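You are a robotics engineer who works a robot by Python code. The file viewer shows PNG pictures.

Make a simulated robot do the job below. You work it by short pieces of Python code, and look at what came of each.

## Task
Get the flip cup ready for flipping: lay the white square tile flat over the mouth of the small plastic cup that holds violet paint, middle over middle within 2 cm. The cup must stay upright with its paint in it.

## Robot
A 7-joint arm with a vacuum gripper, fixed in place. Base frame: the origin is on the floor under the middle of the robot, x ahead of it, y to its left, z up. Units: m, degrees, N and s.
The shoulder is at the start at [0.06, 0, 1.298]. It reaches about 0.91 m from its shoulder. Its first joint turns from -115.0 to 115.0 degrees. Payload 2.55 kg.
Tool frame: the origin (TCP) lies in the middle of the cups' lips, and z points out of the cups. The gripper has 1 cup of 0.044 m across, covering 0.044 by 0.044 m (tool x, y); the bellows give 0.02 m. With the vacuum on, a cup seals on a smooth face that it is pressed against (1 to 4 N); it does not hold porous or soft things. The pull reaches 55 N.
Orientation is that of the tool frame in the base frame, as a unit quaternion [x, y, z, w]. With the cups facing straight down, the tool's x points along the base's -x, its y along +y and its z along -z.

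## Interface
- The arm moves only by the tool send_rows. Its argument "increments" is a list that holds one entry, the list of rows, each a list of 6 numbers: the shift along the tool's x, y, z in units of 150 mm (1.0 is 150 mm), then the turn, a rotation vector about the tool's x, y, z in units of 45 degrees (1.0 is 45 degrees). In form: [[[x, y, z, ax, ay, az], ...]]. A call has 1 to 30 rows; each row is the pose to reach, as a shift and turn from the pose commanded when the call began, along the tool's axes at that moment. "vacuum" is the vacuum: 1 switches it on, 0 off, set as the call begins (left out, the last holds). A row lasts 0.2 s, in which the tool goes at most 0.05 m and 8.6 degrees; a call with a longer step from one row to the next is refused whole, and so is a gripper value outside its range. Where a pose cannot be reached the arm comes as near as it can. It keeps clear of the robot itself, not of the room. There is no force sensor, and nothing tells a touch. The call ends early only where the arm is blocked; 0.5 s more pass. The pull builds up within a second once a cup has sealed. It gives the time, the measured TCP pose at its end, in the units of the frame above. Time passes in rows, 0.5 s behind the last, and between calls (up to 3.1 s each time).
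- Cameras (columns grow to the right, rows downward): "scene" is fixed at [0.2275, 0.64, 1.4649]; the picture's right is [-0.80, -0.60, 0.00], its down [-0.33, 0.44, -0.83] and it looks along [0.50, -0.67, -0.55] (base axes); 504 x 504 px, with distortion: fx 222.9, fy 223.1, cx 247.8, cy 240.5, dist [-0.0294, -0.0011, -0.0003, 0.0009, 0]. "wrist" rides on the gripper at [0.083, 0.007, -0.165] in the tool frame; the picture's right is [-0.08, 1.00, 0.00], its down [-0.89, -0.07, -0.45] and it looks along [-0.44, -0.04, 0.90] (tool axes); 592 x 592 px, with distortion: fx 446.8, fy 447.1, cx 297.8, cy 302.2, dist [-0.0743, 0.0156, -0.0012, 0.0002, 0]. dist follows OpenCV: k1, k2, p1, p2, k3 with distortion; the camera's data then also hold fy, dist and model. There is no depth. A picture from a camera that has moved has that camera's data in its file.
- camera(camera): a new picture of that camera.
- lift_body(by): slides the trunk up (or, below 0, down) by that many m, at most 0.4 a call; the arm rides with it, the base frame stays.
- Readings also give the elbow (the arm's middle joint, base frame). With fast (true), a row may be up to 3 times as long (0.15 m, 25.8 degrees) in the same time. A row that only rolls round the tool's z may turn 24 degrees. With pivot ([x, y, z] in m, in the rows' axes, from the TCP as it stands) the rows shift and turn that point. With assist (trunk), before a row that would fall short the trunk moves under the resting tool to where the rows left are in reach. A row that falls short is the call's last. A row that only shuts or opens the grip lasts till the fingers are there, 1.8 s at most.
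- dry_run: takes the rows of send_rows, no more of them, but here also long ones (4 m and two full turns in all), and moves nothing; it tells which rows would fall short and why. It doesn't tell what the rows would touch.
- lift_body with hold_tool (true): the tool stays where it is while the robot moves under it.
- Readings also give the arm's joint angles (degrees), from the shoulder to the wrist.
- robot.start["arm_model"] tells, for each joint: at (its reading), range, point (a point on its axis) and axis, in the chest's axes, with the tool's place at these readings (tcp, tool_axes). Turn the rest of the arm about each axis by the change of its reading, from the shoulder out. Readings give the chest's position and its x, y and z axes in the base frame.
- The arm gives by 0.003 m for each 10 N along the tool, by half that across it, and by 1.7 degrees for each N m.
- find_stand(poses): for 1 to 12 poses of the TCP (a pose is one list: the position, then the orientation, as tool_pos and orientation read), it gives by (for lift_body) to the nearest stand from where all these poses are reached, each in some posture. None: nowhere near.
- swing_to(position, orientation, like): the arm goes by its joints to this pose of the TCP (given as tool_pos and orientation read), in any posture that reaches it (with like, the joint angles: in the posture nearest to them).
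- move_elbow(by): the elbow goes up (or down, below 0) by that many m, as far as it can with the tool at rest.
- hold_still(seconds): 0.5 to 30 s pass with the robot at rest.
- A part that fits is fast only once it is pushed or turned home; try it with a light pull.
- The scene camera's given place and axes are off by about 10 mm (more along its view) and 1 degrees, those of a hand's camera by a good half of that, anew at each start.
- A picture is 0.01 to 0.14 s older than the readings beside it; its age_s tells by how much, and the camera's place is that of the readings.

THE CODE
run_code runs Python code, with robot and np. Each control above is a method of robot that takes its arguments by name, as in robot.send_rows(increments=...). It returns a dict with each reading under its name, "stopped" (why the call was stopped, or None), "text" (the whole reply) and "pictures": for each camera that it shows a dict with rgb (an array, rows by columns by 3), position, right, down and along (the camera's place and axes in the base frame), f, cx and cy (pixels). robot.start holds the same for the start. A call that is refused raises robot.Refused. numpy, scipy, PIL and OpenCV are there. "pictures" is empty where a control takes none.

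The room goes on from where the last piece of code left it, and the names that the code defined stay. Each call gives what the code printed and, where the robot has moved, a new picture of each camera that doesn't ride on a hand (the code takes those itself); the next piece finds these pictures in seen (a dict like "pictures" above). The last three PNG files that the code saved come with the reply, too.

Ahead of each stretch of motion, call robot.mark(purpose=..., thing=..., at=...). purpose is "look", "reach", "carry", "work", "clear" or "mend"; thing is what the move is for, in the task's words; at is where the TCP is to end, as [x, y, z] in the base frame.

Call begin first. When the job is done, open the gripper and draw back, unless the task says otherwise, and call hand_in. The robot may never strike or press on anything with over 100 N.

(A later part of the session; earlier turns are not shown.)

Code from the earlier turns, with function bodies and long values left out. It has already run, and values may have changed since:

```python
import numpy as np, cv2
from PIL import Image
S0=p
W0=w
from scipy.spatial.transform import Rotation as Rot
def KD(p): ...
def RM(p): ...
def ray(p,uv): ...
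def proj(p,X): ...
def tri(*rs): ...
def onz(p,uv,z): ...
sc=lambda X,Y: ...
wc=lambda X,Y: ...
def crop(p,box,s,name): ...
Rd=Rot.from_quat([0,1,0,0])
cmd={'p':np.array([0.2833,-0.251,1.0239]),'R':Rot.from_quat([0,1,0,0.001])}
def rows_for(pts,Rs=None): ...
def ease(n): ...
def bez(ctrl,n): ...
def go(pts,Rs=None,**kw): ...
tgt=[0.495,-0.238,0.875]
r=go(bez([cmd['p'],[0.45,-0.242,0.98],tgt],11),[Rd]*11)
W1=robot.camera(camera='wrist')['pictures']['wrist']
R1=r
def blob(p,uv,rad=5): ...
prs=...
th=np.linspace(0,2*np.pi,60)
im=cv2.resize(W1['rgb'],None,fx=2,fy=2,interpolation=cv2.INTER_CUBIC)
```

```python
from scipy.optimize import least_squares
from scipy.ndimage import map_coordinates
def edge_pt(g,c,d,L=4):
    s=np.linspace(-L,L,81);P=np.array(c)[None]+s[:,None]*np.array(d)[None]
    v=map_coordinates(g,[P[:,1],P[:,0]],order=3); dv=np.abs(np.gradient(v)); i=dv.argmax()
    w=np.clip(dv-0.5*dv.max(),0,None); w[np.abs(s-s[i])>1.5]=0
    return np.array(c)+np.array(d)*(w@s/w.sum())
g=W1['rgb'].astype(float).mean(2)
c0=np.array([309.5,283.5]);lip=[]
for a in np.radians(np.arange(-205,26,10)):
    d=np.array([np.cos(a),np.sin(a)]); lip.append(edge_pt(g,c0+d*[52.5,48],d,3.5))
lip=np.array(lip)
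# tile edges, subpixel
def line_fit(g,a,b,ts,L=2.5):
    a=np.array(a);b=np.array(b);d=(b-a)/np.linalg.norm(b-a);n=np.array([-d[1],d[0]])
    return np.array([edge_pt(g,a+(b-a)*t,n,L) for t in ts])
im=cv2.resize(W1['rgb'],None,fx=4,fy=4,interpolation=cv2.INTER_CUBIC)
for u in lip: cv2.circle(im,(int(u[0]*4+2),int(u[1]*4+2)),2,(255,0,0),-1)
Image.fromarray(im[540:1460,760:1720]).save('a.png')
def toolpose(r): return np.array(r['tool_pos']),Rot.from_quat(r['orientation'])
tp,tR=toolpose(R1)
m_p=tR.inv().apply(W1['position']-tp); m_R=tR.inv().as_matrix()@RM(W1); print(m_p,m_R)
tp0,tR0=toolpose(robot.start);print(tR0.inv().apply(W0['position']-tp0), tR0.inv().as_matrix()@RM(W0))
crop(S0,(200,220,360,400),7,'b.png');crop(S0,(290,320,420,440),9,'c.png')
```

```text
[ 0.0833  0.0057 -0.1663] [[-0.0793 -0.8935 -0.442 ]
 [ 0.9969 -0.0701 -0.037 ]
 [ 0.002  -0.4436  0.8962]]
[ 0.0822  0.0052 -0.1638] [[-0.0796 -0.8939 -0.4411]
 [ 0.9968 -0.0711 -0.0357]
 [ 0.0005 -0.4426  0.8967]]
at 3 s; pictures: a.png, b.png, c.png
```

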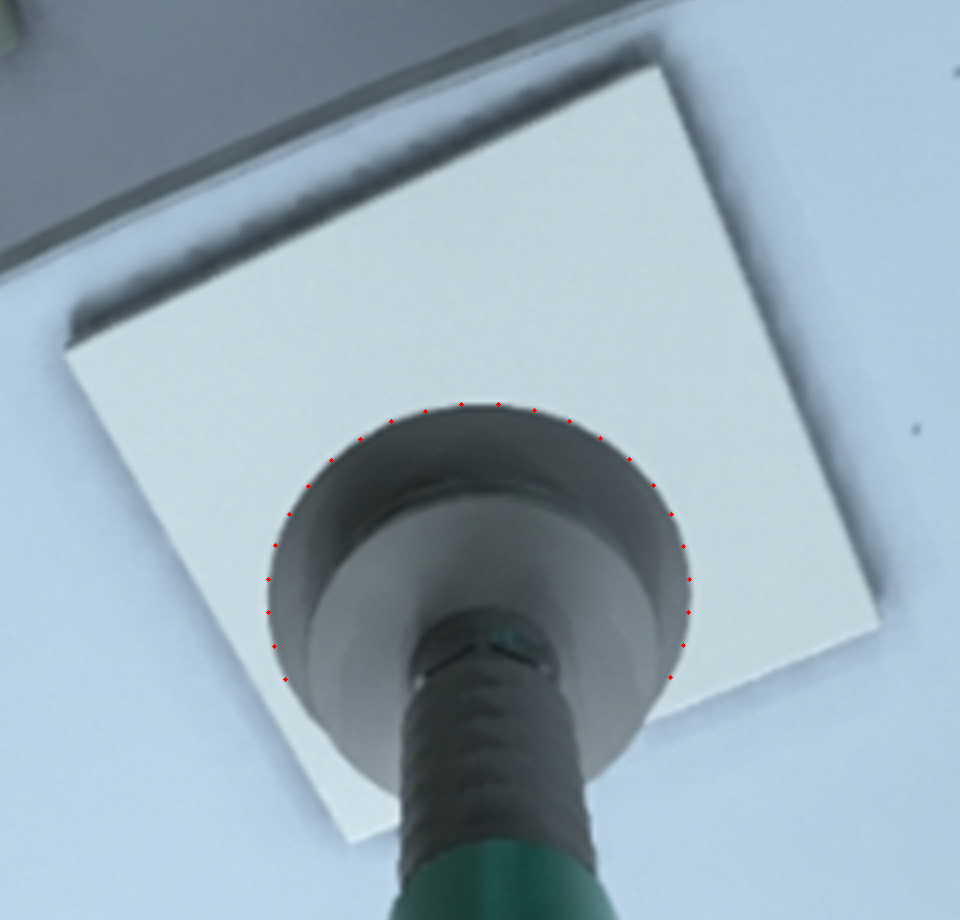

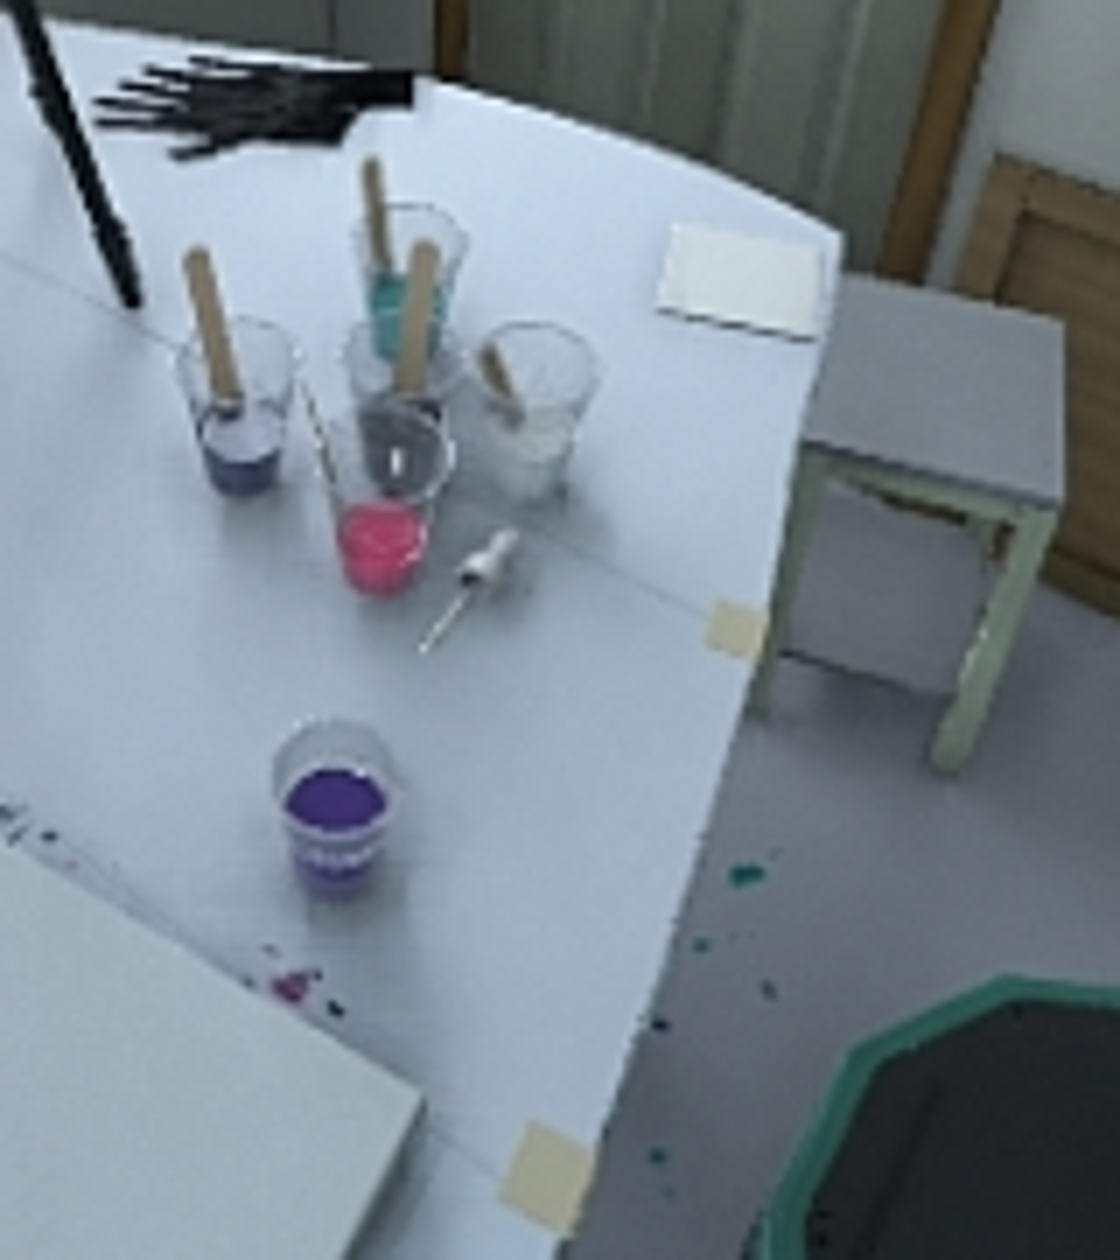

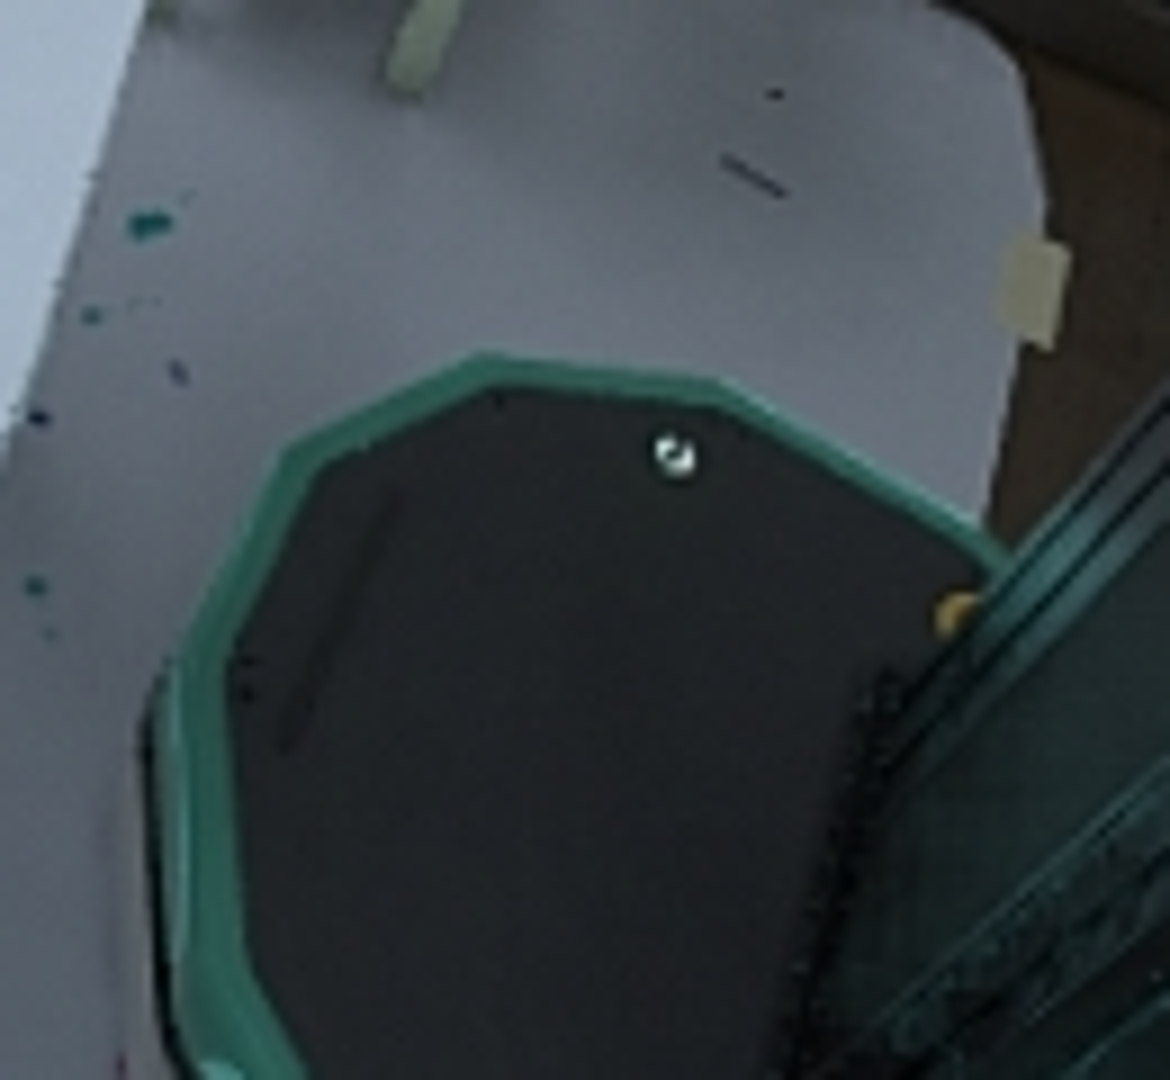

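```python
M_P=np.array([0.083,0.007,-0.165]); M_R=Rot.from_matrix(m_R)
sc2=lambda X,Y:(290+X/9-.5,320+Y/9-.5)
sc3=lambda X,Y:(285+X/24-.5,240+Y/24-.5)
wc6=lambda X,Y:(230+X/6-.5,300+Y/6-.5)
wc4=lambda X,Y:(190+X/4-.5,135+Y/4-.5)
views={'W0':W0,'W1':W1}
vtool={'W0':toolpose(robot.start),'W1':toolpose(R1)}
obs={} # name -> {view:(uv,sigma)}
for k,(a,b) in prs.items(): obs[k]={'W0':(a,0.5),'W1':(b,0.5)}
obs['t1']={'W0':(wc6(240,355),.6),'W1':(wc4(64,353),.5),'S':(sc3(778,365),.7)}
obs['t2']={'W0':(wc6(747,150),.6),'W1':(wc4(660,64),.5),'S':(sc3(760,670),.7)}
obs['t3']={'W0':(wc6(942,560),.6),'W1':(wc4(880,626),.5),'S':(sc3(210,568),.7)}
obs['t4']={'W1':(wc4(350,845),.5),'S':(sc3(268,283),.7)}
obs['tableC']={'W0':(wc6(74,336),1),'W1':(wc(319,439),1),'S':(sc3(852,315),.7)}
for k,u,rad in [('fl1',(150,224),4),('fl2',(92,317),2),('fl3',(178,373),3),('fl4',(36,586),2),('fl5',(39,417),2)]: obs[k]['S']=(blob(S0,sc2(*u),rad),.4)
obs['fl8']={'W0':(blob(W0,wc(184,84),4),.5),'S':(blob(S0,sc2(776,94),2),.4)}
obs['fl9']={'W0':(wc(257.5,70),.7),'S':(sc2(754,176),.4)}
obs['btn']={'W0':(wc(638,18),.5),'S':(sc2(675,455),.4)}
obs['tape1']={'W0':(wc(1139,536),.7),'S':(sc(712,598),.7)}
obs['tealstick']={'W0':(wc(1028,1112),1.5),'S':(sc(372,165),.7)}
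obs['stc1']={'W0':(wc(388,552),1),'W1':(wc(274,364),1),'S':(sc(803,440),1.5)}
obs['stc2']={'W0':(wc(266,322),1),'W1':(wc(89,15),1),'S':(sc(1060,500),1)}
obs['stc3']={'W0':(wc(15,440),1),'S':(sc(1065,323),1)}
plane={k:'floor' for k in obs if k.startswith('fl')}
plane.update({k:'table' for k in ['dotA','dotB','dotC','tableC','tape1']}); plane.update({k:'tile' for k in ['t1','t2','t3','t4']})
plane.update({k:'stool' for k in ['st1','st2','stc1','stc2','stc3']})
S1=seen['scene']
def mkcam(base,pos,R): 
    c=dict(base);c['position']=pos;M=R.as_matrix();c['right'],c['down'],c['along']=M[:,0],M[:,1],M[:,2];return c
def toolfromcam(p):
    R=Rot.from_matrix(RM(p))*M_R.inv(); return p['position']-R.apply(M_P),R
stcp=[]  # (tcp pos, scene pixel)
def solve(extra=None,ne=0,e0=None,verbose=True):
    names=list(obs);vn=list(views)
    X0=[]
    for k in names:
        rs=[ray(S0 if v=='S' else views[v],o[0]) for v,o in obs[k].items()]; X0.append(tri(*rs)[0])
    x0=np.r_[np.zeros(12+6*len(vn)),[0.745,0.75,0.42],np.ravel(X0),e0 if ne else []]
    def unpack(x):
        mp=M_P+x[0:3];mR=M_R*Rot.from_rotvec(x[3:6])
        cams={'S':mkcam(S0,S0['position']+x[6:9],Rot.from_matrix(RM(S0))*Rot.from_rotvec(x[9:12]))};tools={}
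        for i,v in enumerate(vn):
            d=x[12+6*i:18+6*i]; p1,Ra=vtool[v];p2,Rb=toolfromcam(views[v])
            p=(p1+p2)/2+d[:3];R=Rot.from_rotvec(d[3:])*Rot.concatenate([Ra,Rb]).mean()
            tools[v]=(p,R);cams[v]=mkcam(views[v],p+R.apply(mp),R*mR)
        j=12+6*len(vn);Z=dict(zip(['table','tile','stool'],x[j:j+3]));Z['floor']=0.001
        P=dict(zip(names,x[j+3:j+3+3*len(names)].reshape(-1,3)))
        return dict(cams=cams,Z=Z,P=P,mp=mp,mR=mR,tools=tools,e=x[len(x)-ne:])
    def res(x):
        U=unpack(x);cams,Z,P=U['cams'],U['Z'],U['P']
        r=[x[0:3]/0.005,x[3:6]/np.radians(.6),x[6:9]/0.01,x[9:12]/np.radians(1)]
        for i in range(len(vn)): r+=[x[12+6*i:15+6*i]/0.001,x[15+6*i:18+6*i]/np.radians(.1)]
        for v,c in cams.items():
            ks=[k for k in names if v in obs[k]]
            if ks: r.append(((proj(c,np.array([P[k] for k in ks]))-np.array([obs[k][v][0] for k in ks]))/np.array([obs[k][v][1] for k in ks])[:,None]).ravel())
        r.append([(P[k][2]-Z[z])/(0.002 if z=='floor' else 0.0005) for k,z in plane.items()])
        c=mkcam(W1,U['mp'],U['mR']);L=(lipn@RM(c).T);Q=U['mp']+L*(-U['mp'][2]/L[:,2:3])
        r.append((np.linalg.norm(Q[:,:2],axis=1)-0.022)/0.0004)
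        T=np.array([P[k] for k in ['t1','t2','t3','t4']]);s=np.linalg.norm(T-np.roll(T,1,0),axis=1)
        r+=[(s-s.mean())/0.0003,[(np.linalg.norm(T[0]-T[2])-np.linalg.norm(T[1]-T[3]))/0.0003]]
        for X,u in stcp: r.append((proj(cams['S'],X)[0]-u)/0.7)
        if extra: r.append(extra(U))
        return np.concatenate([np.ravel(a) for a in r])
    s=least_squares(res,x0,loss='soft_l1',f_scale=2,x_scale=0.01);U=unpack(s.x);U['sd']=np.sqrt(np.diag(np.linalg.inv(s.jac.T@s.jac)))
    if verbose:
        print('cost',s.cost,len(s.fun),'mount',s.x[:3],np.degrees(s.x[3:6]),'scene',s.x[6:9],np.degrees(s.x[9:12]));j=12+6*len(vn)
        print(U['Z'],U['sd'][j:j+3]);print(s.x[12:j].reshape(-1,6))
        for k in names: print(k,U['P'][k],{v:np.round(proj(U['cams'][v],U['P'][k])[0]-o[0],1).tolist() for v,o in obs[k].items()})
    return U
lipn=np.array([RM(W1).T@ray(W1,u)[1] for u in lip])
U=solve()
T=np.array([U['P'][k] for k in ['t1','t2','t3','t4']]);print(T.mean(0),np.linalg.norm(T-np.roll(T,1,0),axis=1))
print(proj(U['cams']['S'],[robot.start['tool_pos'],R1['tool_pos']]))
crop(S0,(360,205,400,245),24,'a.png');crop(S1,(296,220,336,260),24,'b.png')
```

```text
cost 8.151587004290802 198 mount [-0.0058 -0.0063 -0.0043] [-0.1458  0.268   0.82  ] scene [-0.0012 -0.0024 -0.0108] [-0.2308 -0.3858 -0.4213]
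{'table': np.float64(0.7481394132999116), 'tile': np.float64(0.7526267525679913), 'stool': np.float64(0.4172721032563692), 'floor': 0.001} [0.0023 0.0023 0.0038]
[[ 0.     -0.0001 -0.0001 -0.0003  0.0002  0.    ]
 [ 0.      0.0001  0.0003  0.0007 -0.0002 -0.0002]]
tableC [ 0.492  -0.3391  0.7481] {'W0': [0.4, 0.4], 'W1': [-0.2, -0.2], 'S': [-0.2, 0.1]}
t1 [ 0.4964 -0.3068  0.7527] {'W0': [0.0, 0.3], 'W1': [-0.0, -0.4], 'S': [-0.2, 0.0]}
t2 [ 0.4595 -0.206   0.7526] {'W0': [0.2, 0.0], 'W1': [-0.3, 0.3], 'S': [-0.6, 0.4]}
t3 [ 0.5603 -0.1693  0.7526] {'W0': [-0.1, -0.1], 'W1': [0.4, -0.0], 'S': [-0.1, 0.3]}
dotA [ 0.4652 -0.1572  0.7482] {'W0': [-0.1, -0.2], 'W1': [0.0, 0.1]}
dotB [ 0.5252 -0.1629  0.7482] {'W0': [-0.1, -0.1], 'W1': [0.0, 0.1]}
dotC [ 0.7203 -0.166   0.7481] {'W0': [-0.1, -0.0], 'W1': [0.0, 0.0]}
fl1 [ 0.4312 -0.304   0.0008] {'W0': [0.1, 0.0], 'W1': [-0.0, -0.0], 'S': [0.1, -0.1]}
fl2 [ 0.4336 -0.2108  0.0008] {'W0': [0.0, 0.0], 'W1': [0.0, 0.0], 'S': [0.1, -0.0]}
fl3 [ 0.3647 -0.2097  0.0009] {'W0': [-0.0, -0.0], 'W1': [0.0, -0.1], 'S': [-0.1, -0.1]}
fl4 [ 0.3779 -0.0181  0.0011] {'W0': [-0.0, 0.1], 'W1': [-0.0, -0.0], 'S': [0.0, 0.1]}
fl5 [ 0.43   -0.1197  0.0009] {'W0': [-0.0, -0.1], 'W1': [0.1, 0.1], 'S': [0.0, -0.1]}
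fl6 [0.382  0.3414 0.0011] {'W0': [0.0, -0.0], 'W1': [-0.0, 0.0]}
fl7 [0.3488 0.2782 0.001 ] {'W0': [-0.0, 0.0], 'W1': [0.0, -0.0]}
st1 [ 0.3256 -0.5741  0.4173] {'W0': [0.1, -0.1], 'W1': [-0.0, 0.0]}
st2 [ 0.3483 -0.6016  0.4173] {'W0': [-0.0, -0.1], 'W1': [0.0, 0.1]}
t4 [ 0.597  -0.2699  0.7526] {'W1': [-0.1, -0.0], 'S': [0.3, -0.2]}
fl8 [ 0.0681 -0.7182  0.001 ] {'W0': [-0.0, -0.1], 'S': [-0.1, -0.1]}
fl9 [ 0.0635 -0.6277  0.0012] {'W0': [-0.1, 0.2], 'S': [0.1, 0.2]}
btn [ 0.0863 -0.194   0.249 ] {'W0': [-0.0, -0.0], 'S': [-0.0, -0.0]}
tape1 [0.4137 0.0351 0.7481] {'W0': [0.1, 0.1], 'S': [0.5, -0.1]}
tealstick [ 0.7154 -0.0416  0.879 ] {'W0': [0.0, -0.1], 'S': [-0.0, -0.1]}
stc1 [ 0.5196 -0.4695  0.4172] {'W0': [0.3, 0.8], 'W1': [-0.2, -0.5], 'S': [0.1, -0.3]}
stc2 [ 0.2997 -0.5341  0.4173] {'W0': [-0.3, 0.3], 'W1': [0.2, -0.1], 'S': [0.5, 0.3]}
stc3 [ 0.3754 -0.7904  0.4173] {'W0': [-0.0, -0.1], 'S': [-0.3, -0.2]}
[ 0.5283 -0.238   0.7526] [0.1072 0.1073 0.1073 0.1071]
[[375.1172 226.3651]
 [315.8833 241.3292]]
at 3 s; pictures: a.png, b.png
```

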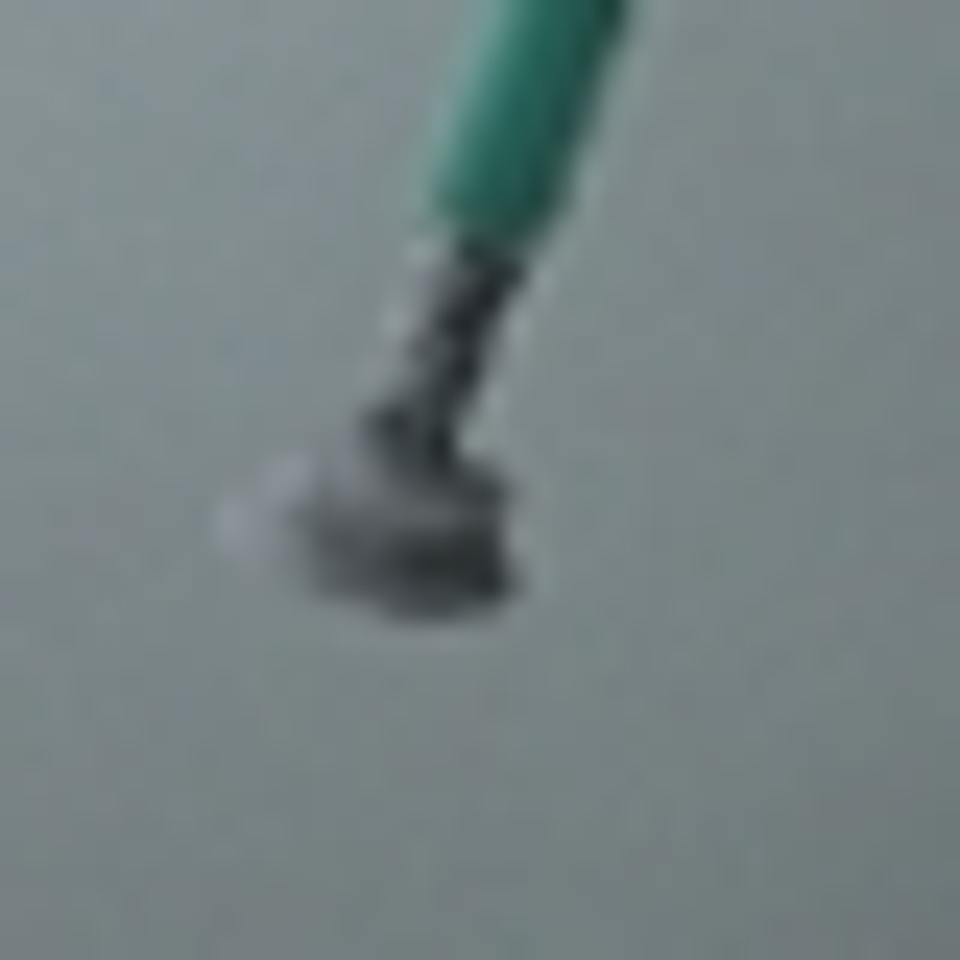

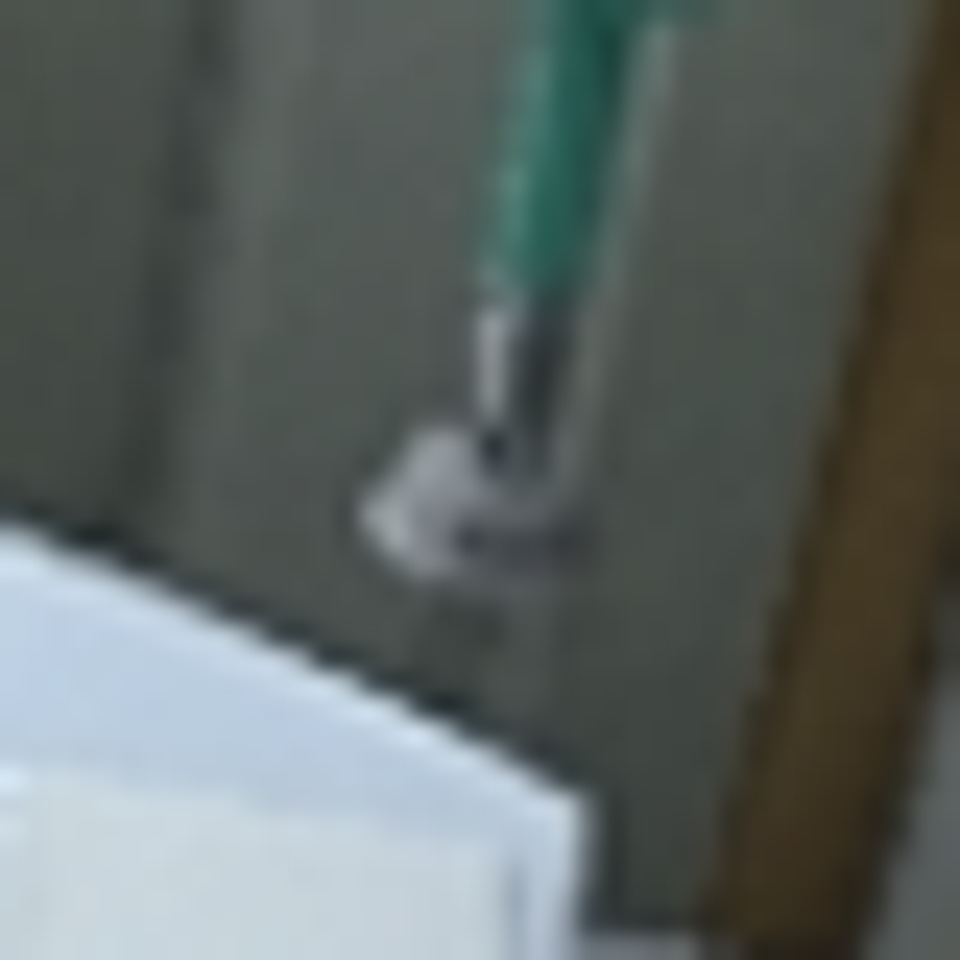

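```python
stcp+= [(np.array(robot.start['tool_pos']),np.array([360+370/24-.5,205+552/24-.5])),(np.array(R1['tool_pos']),np.array([296+478/24-.5,220+530/24-.5]))]
U=solve(verbose=False);T=np.array([U['P'][k] for k in ['t1','t2','t3','t4']]);tc=T.mean(0);print(tc,U['Z'],np.linalg.norm(T-np.roll(T,1,0),axis=1))
gp=np.array([tc[0],tc[1]+0.001,tc[2]-0.005])
robot.mark(purpose='reach',thing='white square tile',at=gp.tolist())
pts=bez([cmd['p'],[gp[0],gp[1],0.84],[gp[0],gp[1],0.80],gp],10)
r=go(pts,[Rd]*10)
W2=robot.camera(camera='wrist')['pictures']['wrist'];R2=r
r=go([gp]*3,[Rd]*3,vacuum=1)
W3=robot.camera(camera='wrist')['pictures']['wrist'];R3=r
crop(W2,(0,0,592,592),2,'a.png');crop(W3,(0,0,592,592),2,'b.png')
```

```text
[ 0.5277 -0.2382  0.7536] {'table': np.float64(0.7490519964483087), 'tile': np.float64(0.7536242789039438), 'stool': np.float64(0.41829121601942687), 'floor': 0.001} [0.1069 0.1071 0.107  0.1069]
t: 5.8
tool_pos: [0.5268, -0.2402, 0.7486]
orientation: [0.0, 1.0, 0.0, 0.001]
joint angles: [27.2, 82.5, 21.0, 38.2, 0.0, 38.3, -27.2]
elbow: [0.3276, -0.137, 1.2483]
joints allow a turn about the tool's z of: [200.0, -140.0]
trunk travel left (down, up): [-0.85, 0.14]
chest position: [0.0016, 0.0012, 1.2973]
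chest axes: [[1.0, 0.0, -0.0011], [0.0, 1.0, -0.0001], [0.0011, 0.0001, 1.0]]
t: 6.7
tool_pos: [0.5269, -0.2401, 0.7485]
orientation: [0.0, 1.0, 0.0, 0.001]
joint angles: [27.2, 82.3, 21.2, 38.3, -0.1, 38.2, -27.1]
elbow: [0.3262, -0.1368, 1.2484]
joints allow a turn about the tool's z of: [200.0, -140.0]
trunk travel left (down, up): [-0.85, 0.14]
chest position: [0.002, 0.0012, 1.2973]
chest axes: [[1.0, 0.0, -0.0014], [0.0, 1.0, -0.0001], [0.0014, 0.0001, 1.0]]
at 7 s; pictures: scene, a.png, b.png
```

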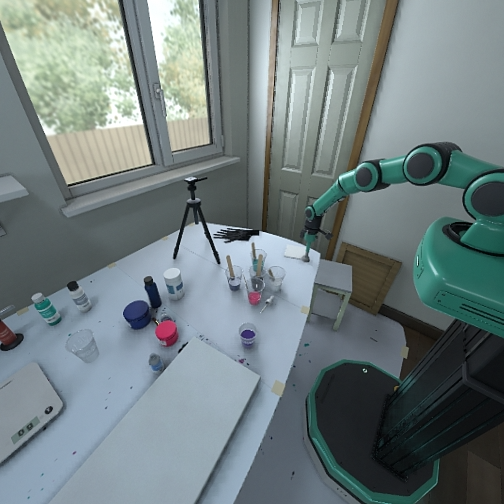

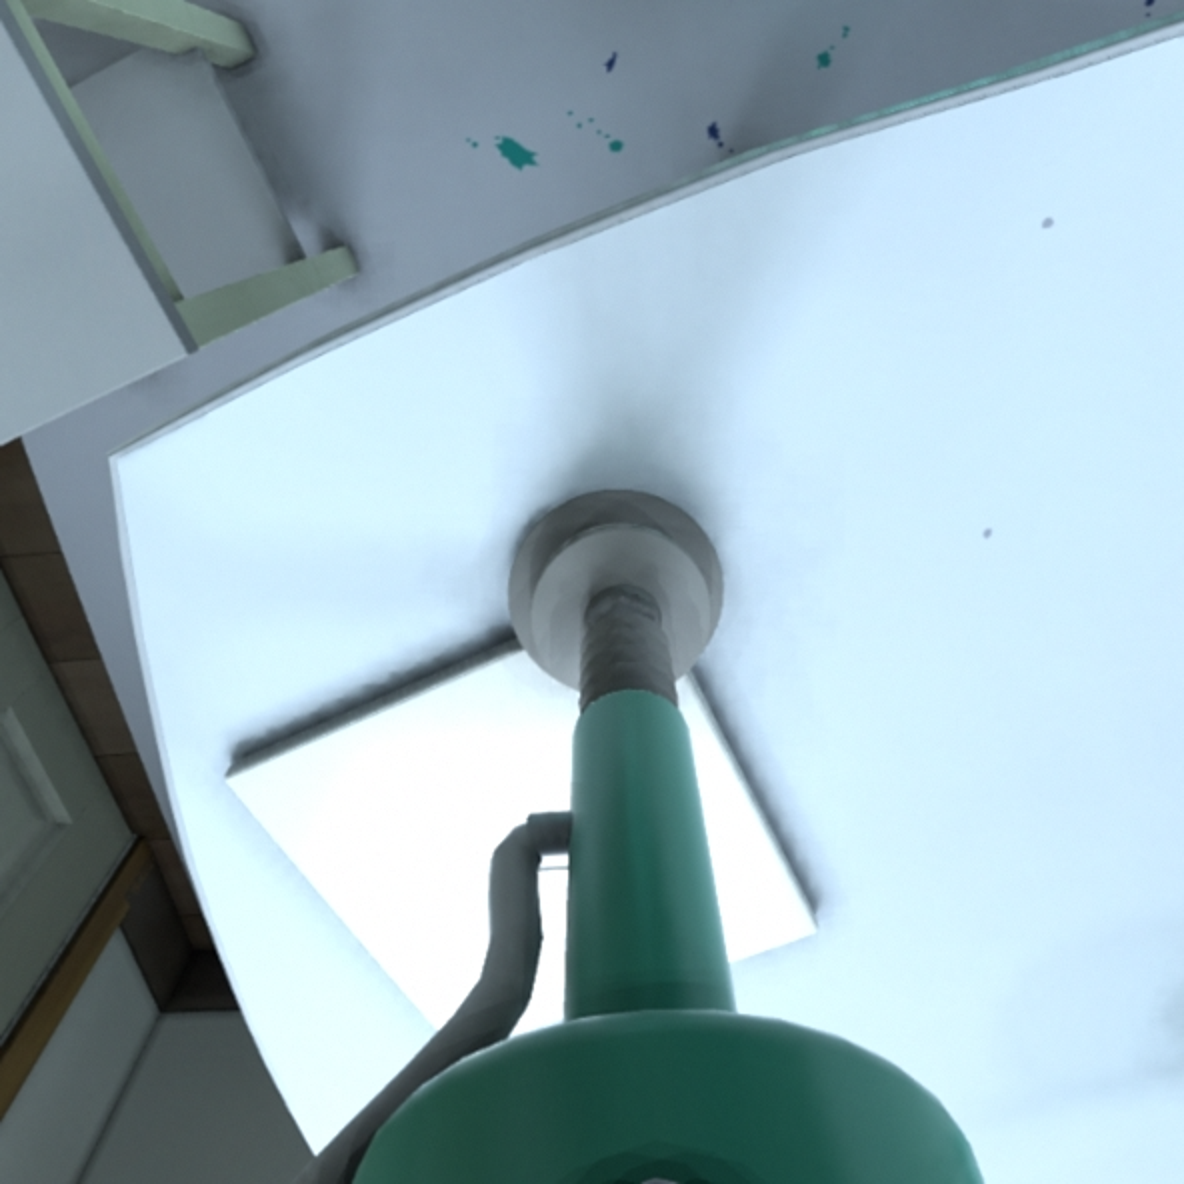

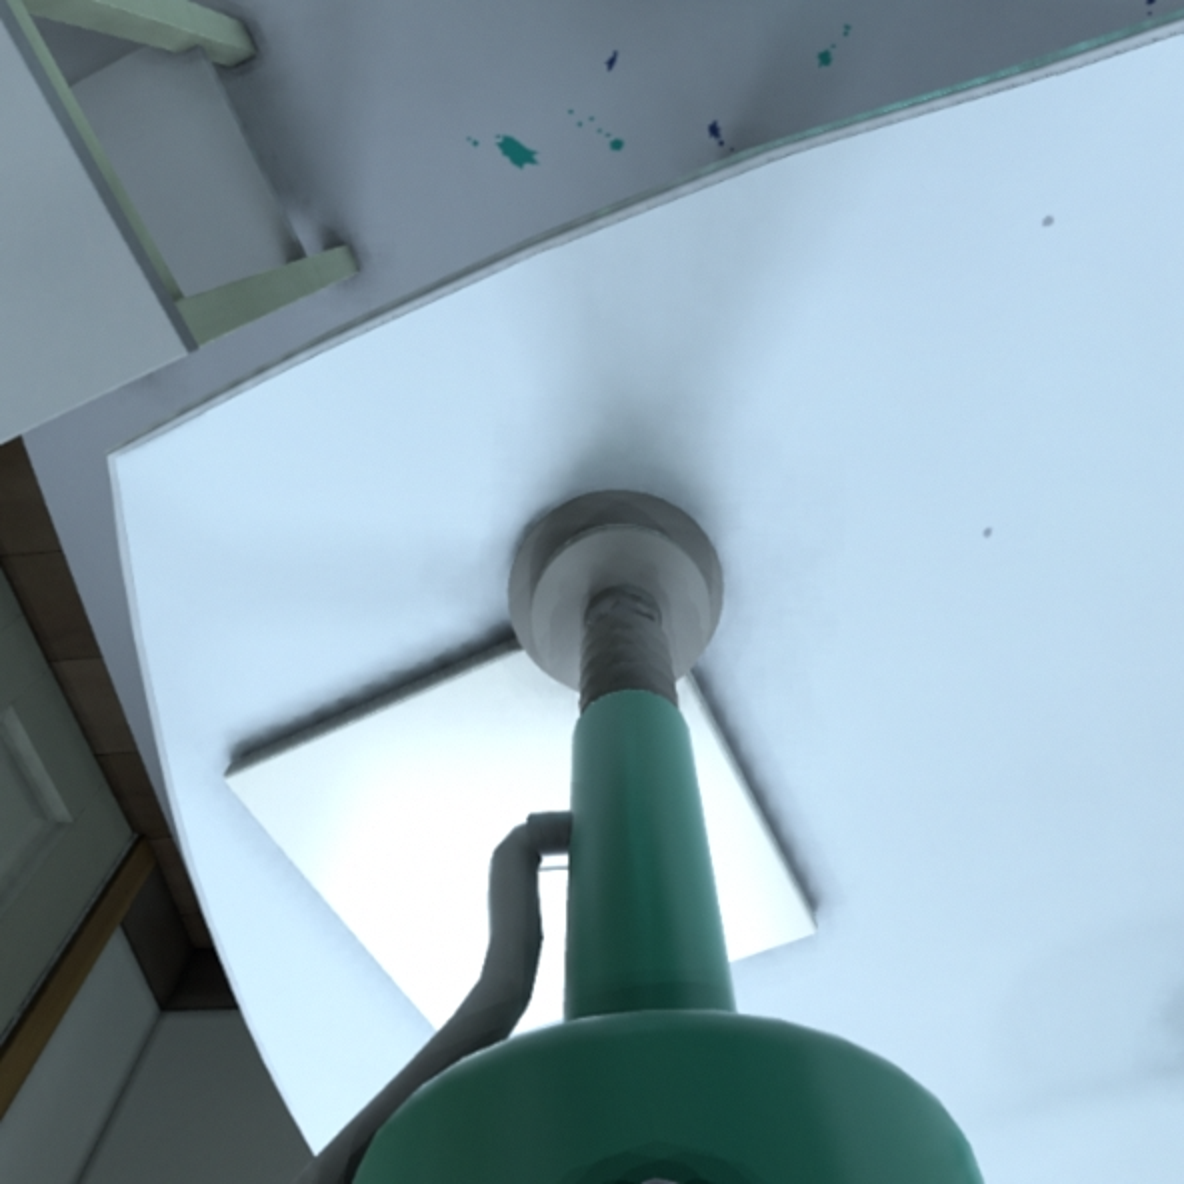

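```python
S3=seen['scene']
views['W3']=W3;vtool['W3']=toolpose(R3)
for k,u,rad in [('dotA',(1048,221),5),('dotB',(987,532),4),('fl1',(517,151),14),('fl2',(617,144),5),('fl3',(612,61),6),('fl4',(825,58),5),('fl5',(714,129),4)]: obs[k]['W3']=(blob(W3,wc(*u),rad),.5)
obs['tableC']['W3']=(wc(108,458),1.5)
U=solve()
c=U['cams']['W3'];zt=U['Z']['tile']
N=np.array([onz(c,wc(*u),zt) for u in [(225,776),(818,929),(523,649),(690,672),(435,1028),(730,964)]]);print(N, np.linalg.norm(N[0]-N[1]))
crop(S3,(270,225,330,275),18,'a.png');crop(W3,(90,280,440,560),4,'b.png')
```

```text
cost 9.605168867303508 224 mount [-0.0057 -0.006  -0.0046] [-0.1485  0.194   0.7788] scene [-0.0021 -0.0036 -0.0093] [-0.2362 -0.4341 -0.4371]
{'table': np.float64(0.7488668001914229), 'tile': np.float64(0.7535811618425194), 'stool': np.float64(0.4181394404209522), 'floor': 0.001} [0.0016 0.0019 0.0035]
[[ 0.0002 -0.0001 -0.0001 -0.0003  0.0001  0.0001]
 [ 0.0001 -0.0002  0.0004  0.0006 -0.0006  0.0001]
 [-0.0003  0.0001  0.0002  0.      0.0005 -0.0004]]
tableC [ 0.4922 -0.3395  0.7488] {'W0': [0.4, 0.4], 'W1': [-0.2, 0.1], 'S': [-0.3, 0.3], 'W3': [-0.1, -0.4]}
t1 [ 0.4963 -0.3071  0.7536] {'W0': [0.1, 0.3], 'W1': [-0.1, -0.4], 'S': [-0.2, 0.1]}
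t2 [ 0.4594 -0.2065  0.7536] {'W0': [0.2, 0.1], 'W1': [-0.3, 0.2], 'S': [-0.6, 0.5]}
t3 [ 0.5599 -0.1699  0.7535] {'W0': [-0.1, -0.0], 'W1': [0.4, -0.0], 'S': [-0.1, 0.4]}
dotA [ 0.4651 -0.1579  0.7489] {'W0': [-0.2, -0.2], 'W1': [-0.0, 0.1], 'W3': [0.1, 0.0]}
dotB [ 0.525  -0.1634  0.7489] {'W0': [-0.1, -0.2], 'W1': [0.1, 0.0], 'W3': [-0.0, 0.0]}
dotC [ 0.7199 -0.1665  0.7489] {'W0': [-0.1, -0.1], 'W1': [0.0, 0.0]}
fl1 [ 0.4316 -0.3056  0.0008] {'W0': [0.1, 0.0], 'W1': [0.0, 0.0], 'S': [0.1, -0.1], 'W3': [-0.0, -0.0]}
fl2 [ 0.4339 -0.2124  0.0008] {'W0': [0.0, 0.0], 'W1': [0.0, 0.1], 'S': [0.1, -0.1], 'W3': [0.0, -0.0]}
fl3 [ 0.3651 -0.2112  0.0008] {'W0': [0.0, 0.0], 'W1': [0.1, 0.0], 'S': [-0.2, -0.1], 'W3': [-0.1, -0.1]}
fl4 [ 0.3781 -0.0196  0.001 ] {'W0': [0.0, 0.1], 'W1': [0.0, -0.0], 'S': [0.0, 0.1], 'W3': [-0.0, -0.0]}
fl5 [ 0.43   -0.1214  0.0009] {'W0': [-0.1, -0.2], 'W1': [-0.0, -0.0], 'S': [0.1, -0.1], 'W3': [0.1, 0.1]}
fl6 [0.3821 0.3395 0.001 ] {'W0': [0.0, -0.0], 'W1': [-0.0, 0.0]}
fl7 [0.3489 0.2764 0.001 ] {'W0': [-0.0, 0.0], 'W1': [0.0, -0.0]}
st1 [ 0.3258 -0.575   0.4181] {'W0': [0.1, -0.1], 'W1': [-0.0, 0.0]}
st2 [ 0.3485 -0.6026  0.4182] {'W0': [-0.0, -0.1], 'W1': [0.0, 0.1]}
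t4 [ 0.5967 -0.2702  0.7536] {'W1': [-0.1, -0.0], 'S': [0.3, -0.1]}
fl8 [ 0.0683 -0.7203  0.001 ] {'W0': [-0.0, -0.1], 'S': [-0.1, -0.0]}
fl9 [ 0.0637 -0.6296  0.0012] {'W0': [-0.1, 0.2], 'S': [0.1, 0.2]}
btn [ 0.0865 -0.1953  0.2499] {'W0': [-0.0, -0.0], 'S': [-0.1, -0.0]}
tape1 [0.4135 0.0341 0.7488] {'W0': [0.1, 0.1], 'S': [0.5, 0.0]}
tealstick [ 0.7149 -0.0422  0.8797] {'W0': [-0.0, 0.1], 'S': [0.0, 0.1]}
stc1 [ 0.5197 -0.4704  0.4181] {'W0': [0.3, 0.8], 'W1': [-0.2, -0.5], 'S': [0.1, -0.2]}
stc2 [ 0.2999 -0.5351  0.4181] {'W0': [-0.3, 0.3], 'W1': [0.2, -0.1], 'S': [0.5, 0.4]}
stc3 [ 0.3758 -0.7916  0.4181] {'W0': [-0.0, -0.1], 'S': [-0.3, -0.2]}
[[ 0.5676 -0.3347  0.7536]
 [ 0.6296 -0.1971  0.7536]
 [ 0.5405 -0.2617  0.7536]
 [ 0.5495 -0.2268  0.7536]
 [ 0.6576 -0.3016  0.7536]
 [ 0.6399 -0.22    0.7536]] 0.1509097906097793
at 7 s; pictures: a.png, b.png
```

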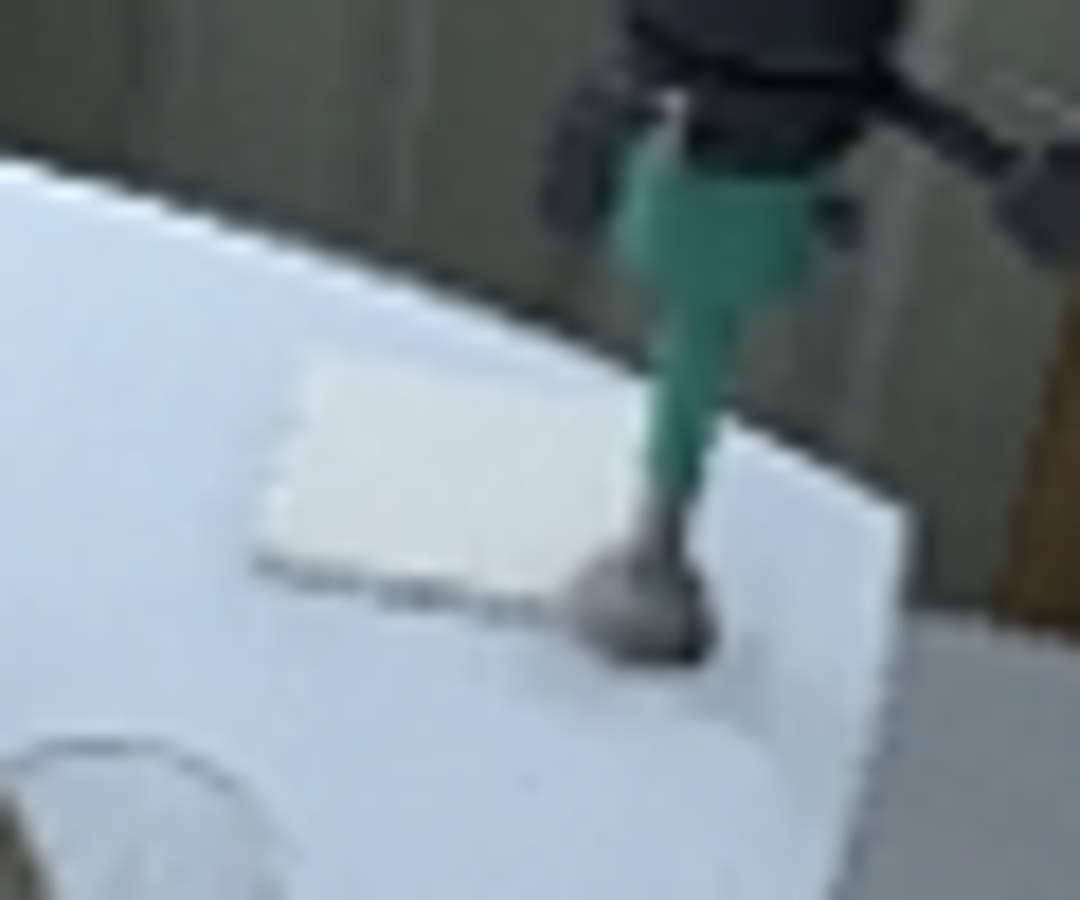

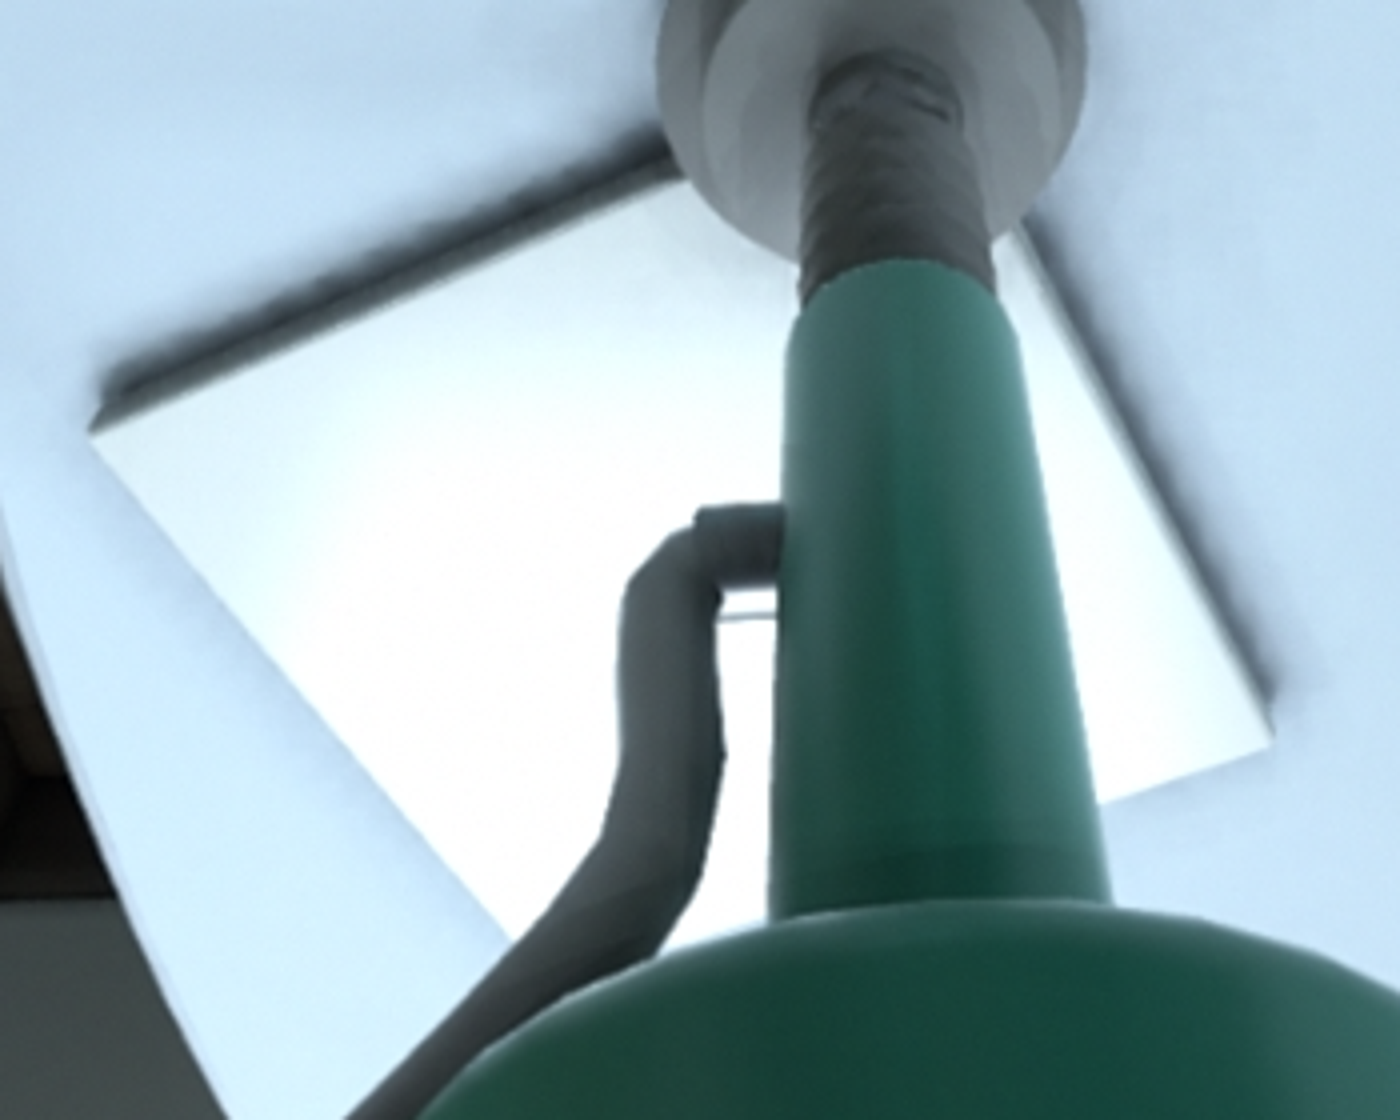

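```python
tc=(N[0]+N[1])/2;print(tc)
gp=np.array([tc[0]+0.001,tc[1]+0.002,tc[2]-0.005])
print(robot.dry_run(increments=[rows_for([cmd['p']+[0,0,0.04],gp+[0,0,0.04],gp,gp-[0,0,0.004],gp+[0,0,0.05]])])['text'])
print(robot.find_stand(poses=[list(gp)+[0,1,0,0]])['text'])
# other things, for the path
Sx=U['cams']['S']
for k,u in [('violet',sc(335,870)),('white',sc(525,480)),('pink',sc(378,570)),('teal',sc(403,345)),('blue',sc(242,470))]: print(k,onz(Sx,u,0.75))
d=np.abs(S3['rgb'].astype(int)-S0['rgb'].astype(int)).sum(2)
Image.fromarray(np.clip(d*3,0,255).astype(np.uint8)).resize((1008,1008)).save('a.png')
```

```text
[ 0.5986 -0.2659  0.7536]
would fall short: row 2, 3, 4, 5 (row 2: joint 6 at its end (1 is at the shoulder); short by 0.016 m and 0.0 degrees; no clear posture reaches the last pose from here; it does with the tool turned by [0.0, -15.0, 0.0] degrees about the base axes; with assist the robot looks for a place from which the rows are in reach)
by: None
violet [0.4845 0.2978 0.75  ]
white [0.5478 0.0226 0.75  ]
pink [0.5778 0.1352 0.75  ]
teal [ 0.6805 -0.0341  0.75  ]
blue [0.6917 0.1224 0.75  ]
at 7 s; pictures: scene, a.png
```

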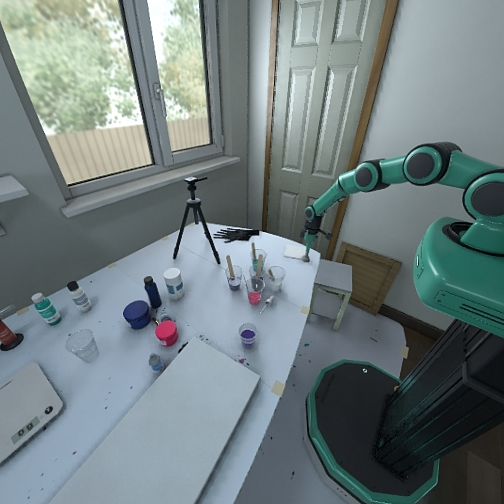

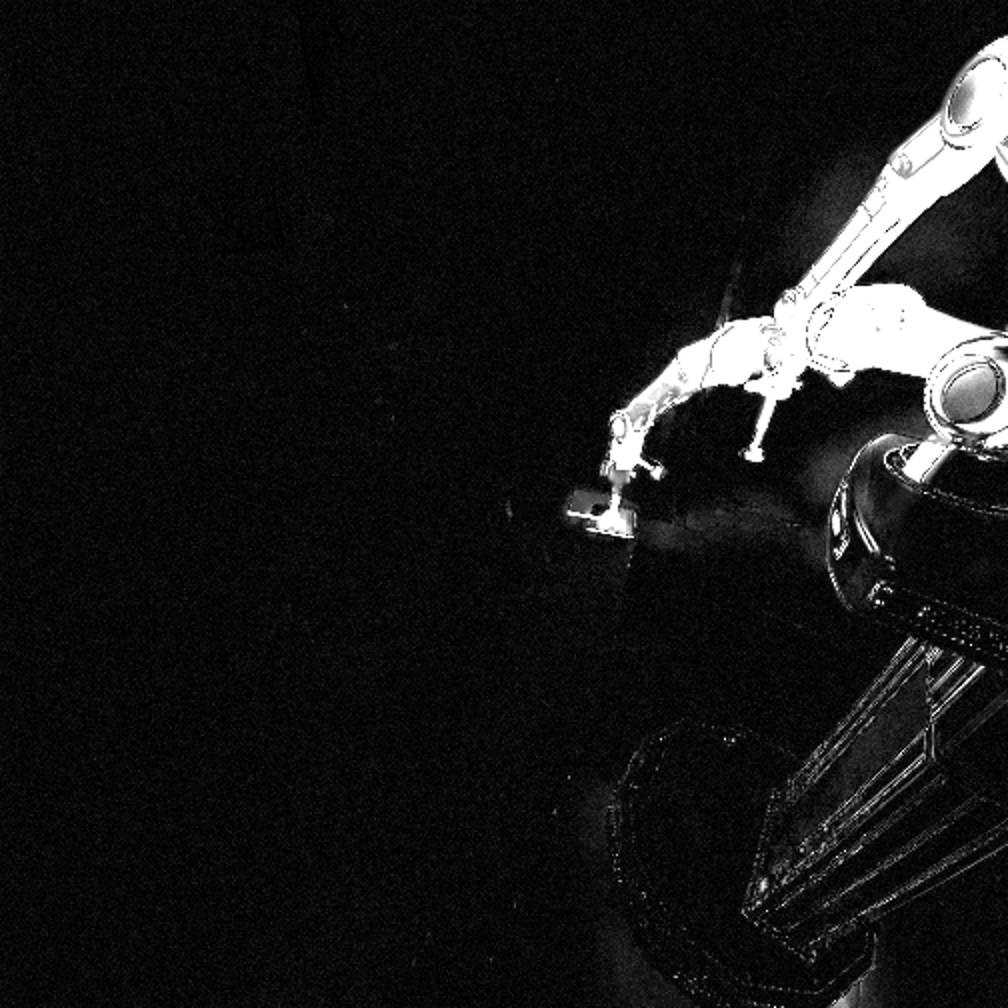

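```python
rad=np.array([tc[0]-0.06,tc[1],0]);print(np.linalg.norm(rad));rad/=np.linalg.norm(rad)
for dz in (0,0.06,0.09,0.12,0.15):
    for off in (0.0,0.005,0.01,0.015,0.02,0.025,0.03,0.035,0.04):
        q=gp-rad*off+[0,0,dz]
        t=robot.dry_run(increments=[rows_for([cmd['p']+[0,0,0.04+dz],q+[0,0,0.03],q],[Rd]*3)])['text']
        if 'every row' in t: print(dz,off,'ok');break
    else: print(dz,t)
for off in (0.005,0.01,0.015,0.02,0.025):
    print(off,robot.find_stand(poses=[list(gp-rad*off)+[0,1,0,0]])['text'])
```

```text
0.6006524586403498
0 0.03 ok
0.06 0.01 ok
0.09 0.005 ok
0.12 0.005 ok
0.15 0.005 ok
0.005 by: None
0.01 by: -0.2
0.015 by: -0.2
0.02 by: -0.2
0.025 by: -0.2
at 7 s; pictures: scene
```

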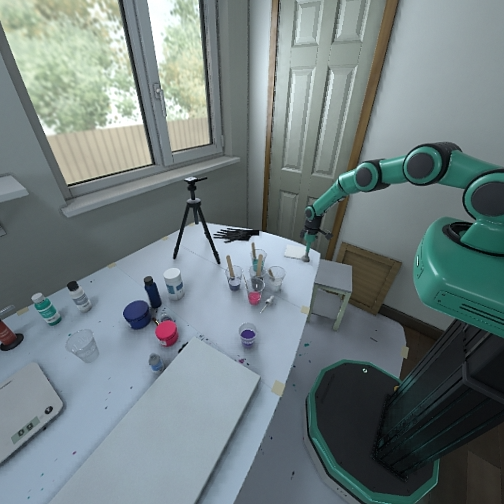

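```python
gp=np.array([tc[0]+0.001,tc[1]+0.002,0.7480])-rad*0.009
robot.mark(purpose='mend',thing='white square tile',at=gp.tolist())
p0=cmd['p'].copy()
pts=np.vstack([[p0,p0],bez([p0,p0+[0,0,0.04],p0+rad*0.025+[0,0,0.045]],5)])
r=go(pts,[Rd]*len(pts),vacuum=0)
r=robot.lift_body(by=-0.10,hold_tool=True);print(r['text']);R4=r
W4=robot.camera(camera='wrist')['pictures']['wrist']
crop(W4,(0,0,592,592),2,'a.png')
print(cmd['p'],gp)
print(robot.dry_run(increments=[rows_for([gp+[0,0,0.025],gp,gp-[0,0,0.003],gp+[0,0,0.04],[0.5,-0.18,0.93],[0.44,0,0.95],[0.485,0.29,0.92],[0.485,0.295,0.81]],[Rd]*8)])['text'])
```

```text
t: 8.8
tool_pos: [0.5495, -0.2494, 0.7908]
orientation: [0.0, 1.0, 0.0, 0.0]
joint angles: [27.1, 79.4, 18.7, 38.1, -0.1, 43.8, -27.0]
elbow: [0.3321, -0.1376, 1.2696]
joints allow a turn about the tool's z of: [200.0, -140.0]
trunk travel left (down, up): [-0.85, 0.14]
chest position: [0.0021, 0.0011, 1.2973]
chest axes: [[1.0, 0.0, -0.0015], [0.0, 1.0, 0.0], [0.0015, 0.0, 1.0]]
t: 11.1
tool_pos: [0.5498, -0.2511, 0.793]
orientation: [0.0, 1.0, 0.0, 0.0]
joint angles: [27.1, 79.1, 18.5, 38.7, -0.1, 43.7, -27.1]
elbow: [0.3304, -0.1357, 1.2686]
out of reach, approached as far as the arm can: row 1
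trunk travel left (down, up): [-0.849, 0.141]
chest position: [0.0025, -0.0001, 1.2971]
chest axes: [[1.0, 0.0, -0.0014], [0.0, 1.0, 0.0], [0.0014, 0.0, 1.0]]
[ 0.5501 -0.2483  0.7936] [ 0.5915 -0.2599  0.748 ]
would fall short: row 1, 2, 3, 4 (row 1: joint 6 at its end (1 is at the shoulder); short by 0.009 m and 0.0 degrees; another posture of the arm reaches the last pose; with assist the robot looks for a place from which the rows are in reach)
at 11 s; pictures: scene, a.png
```

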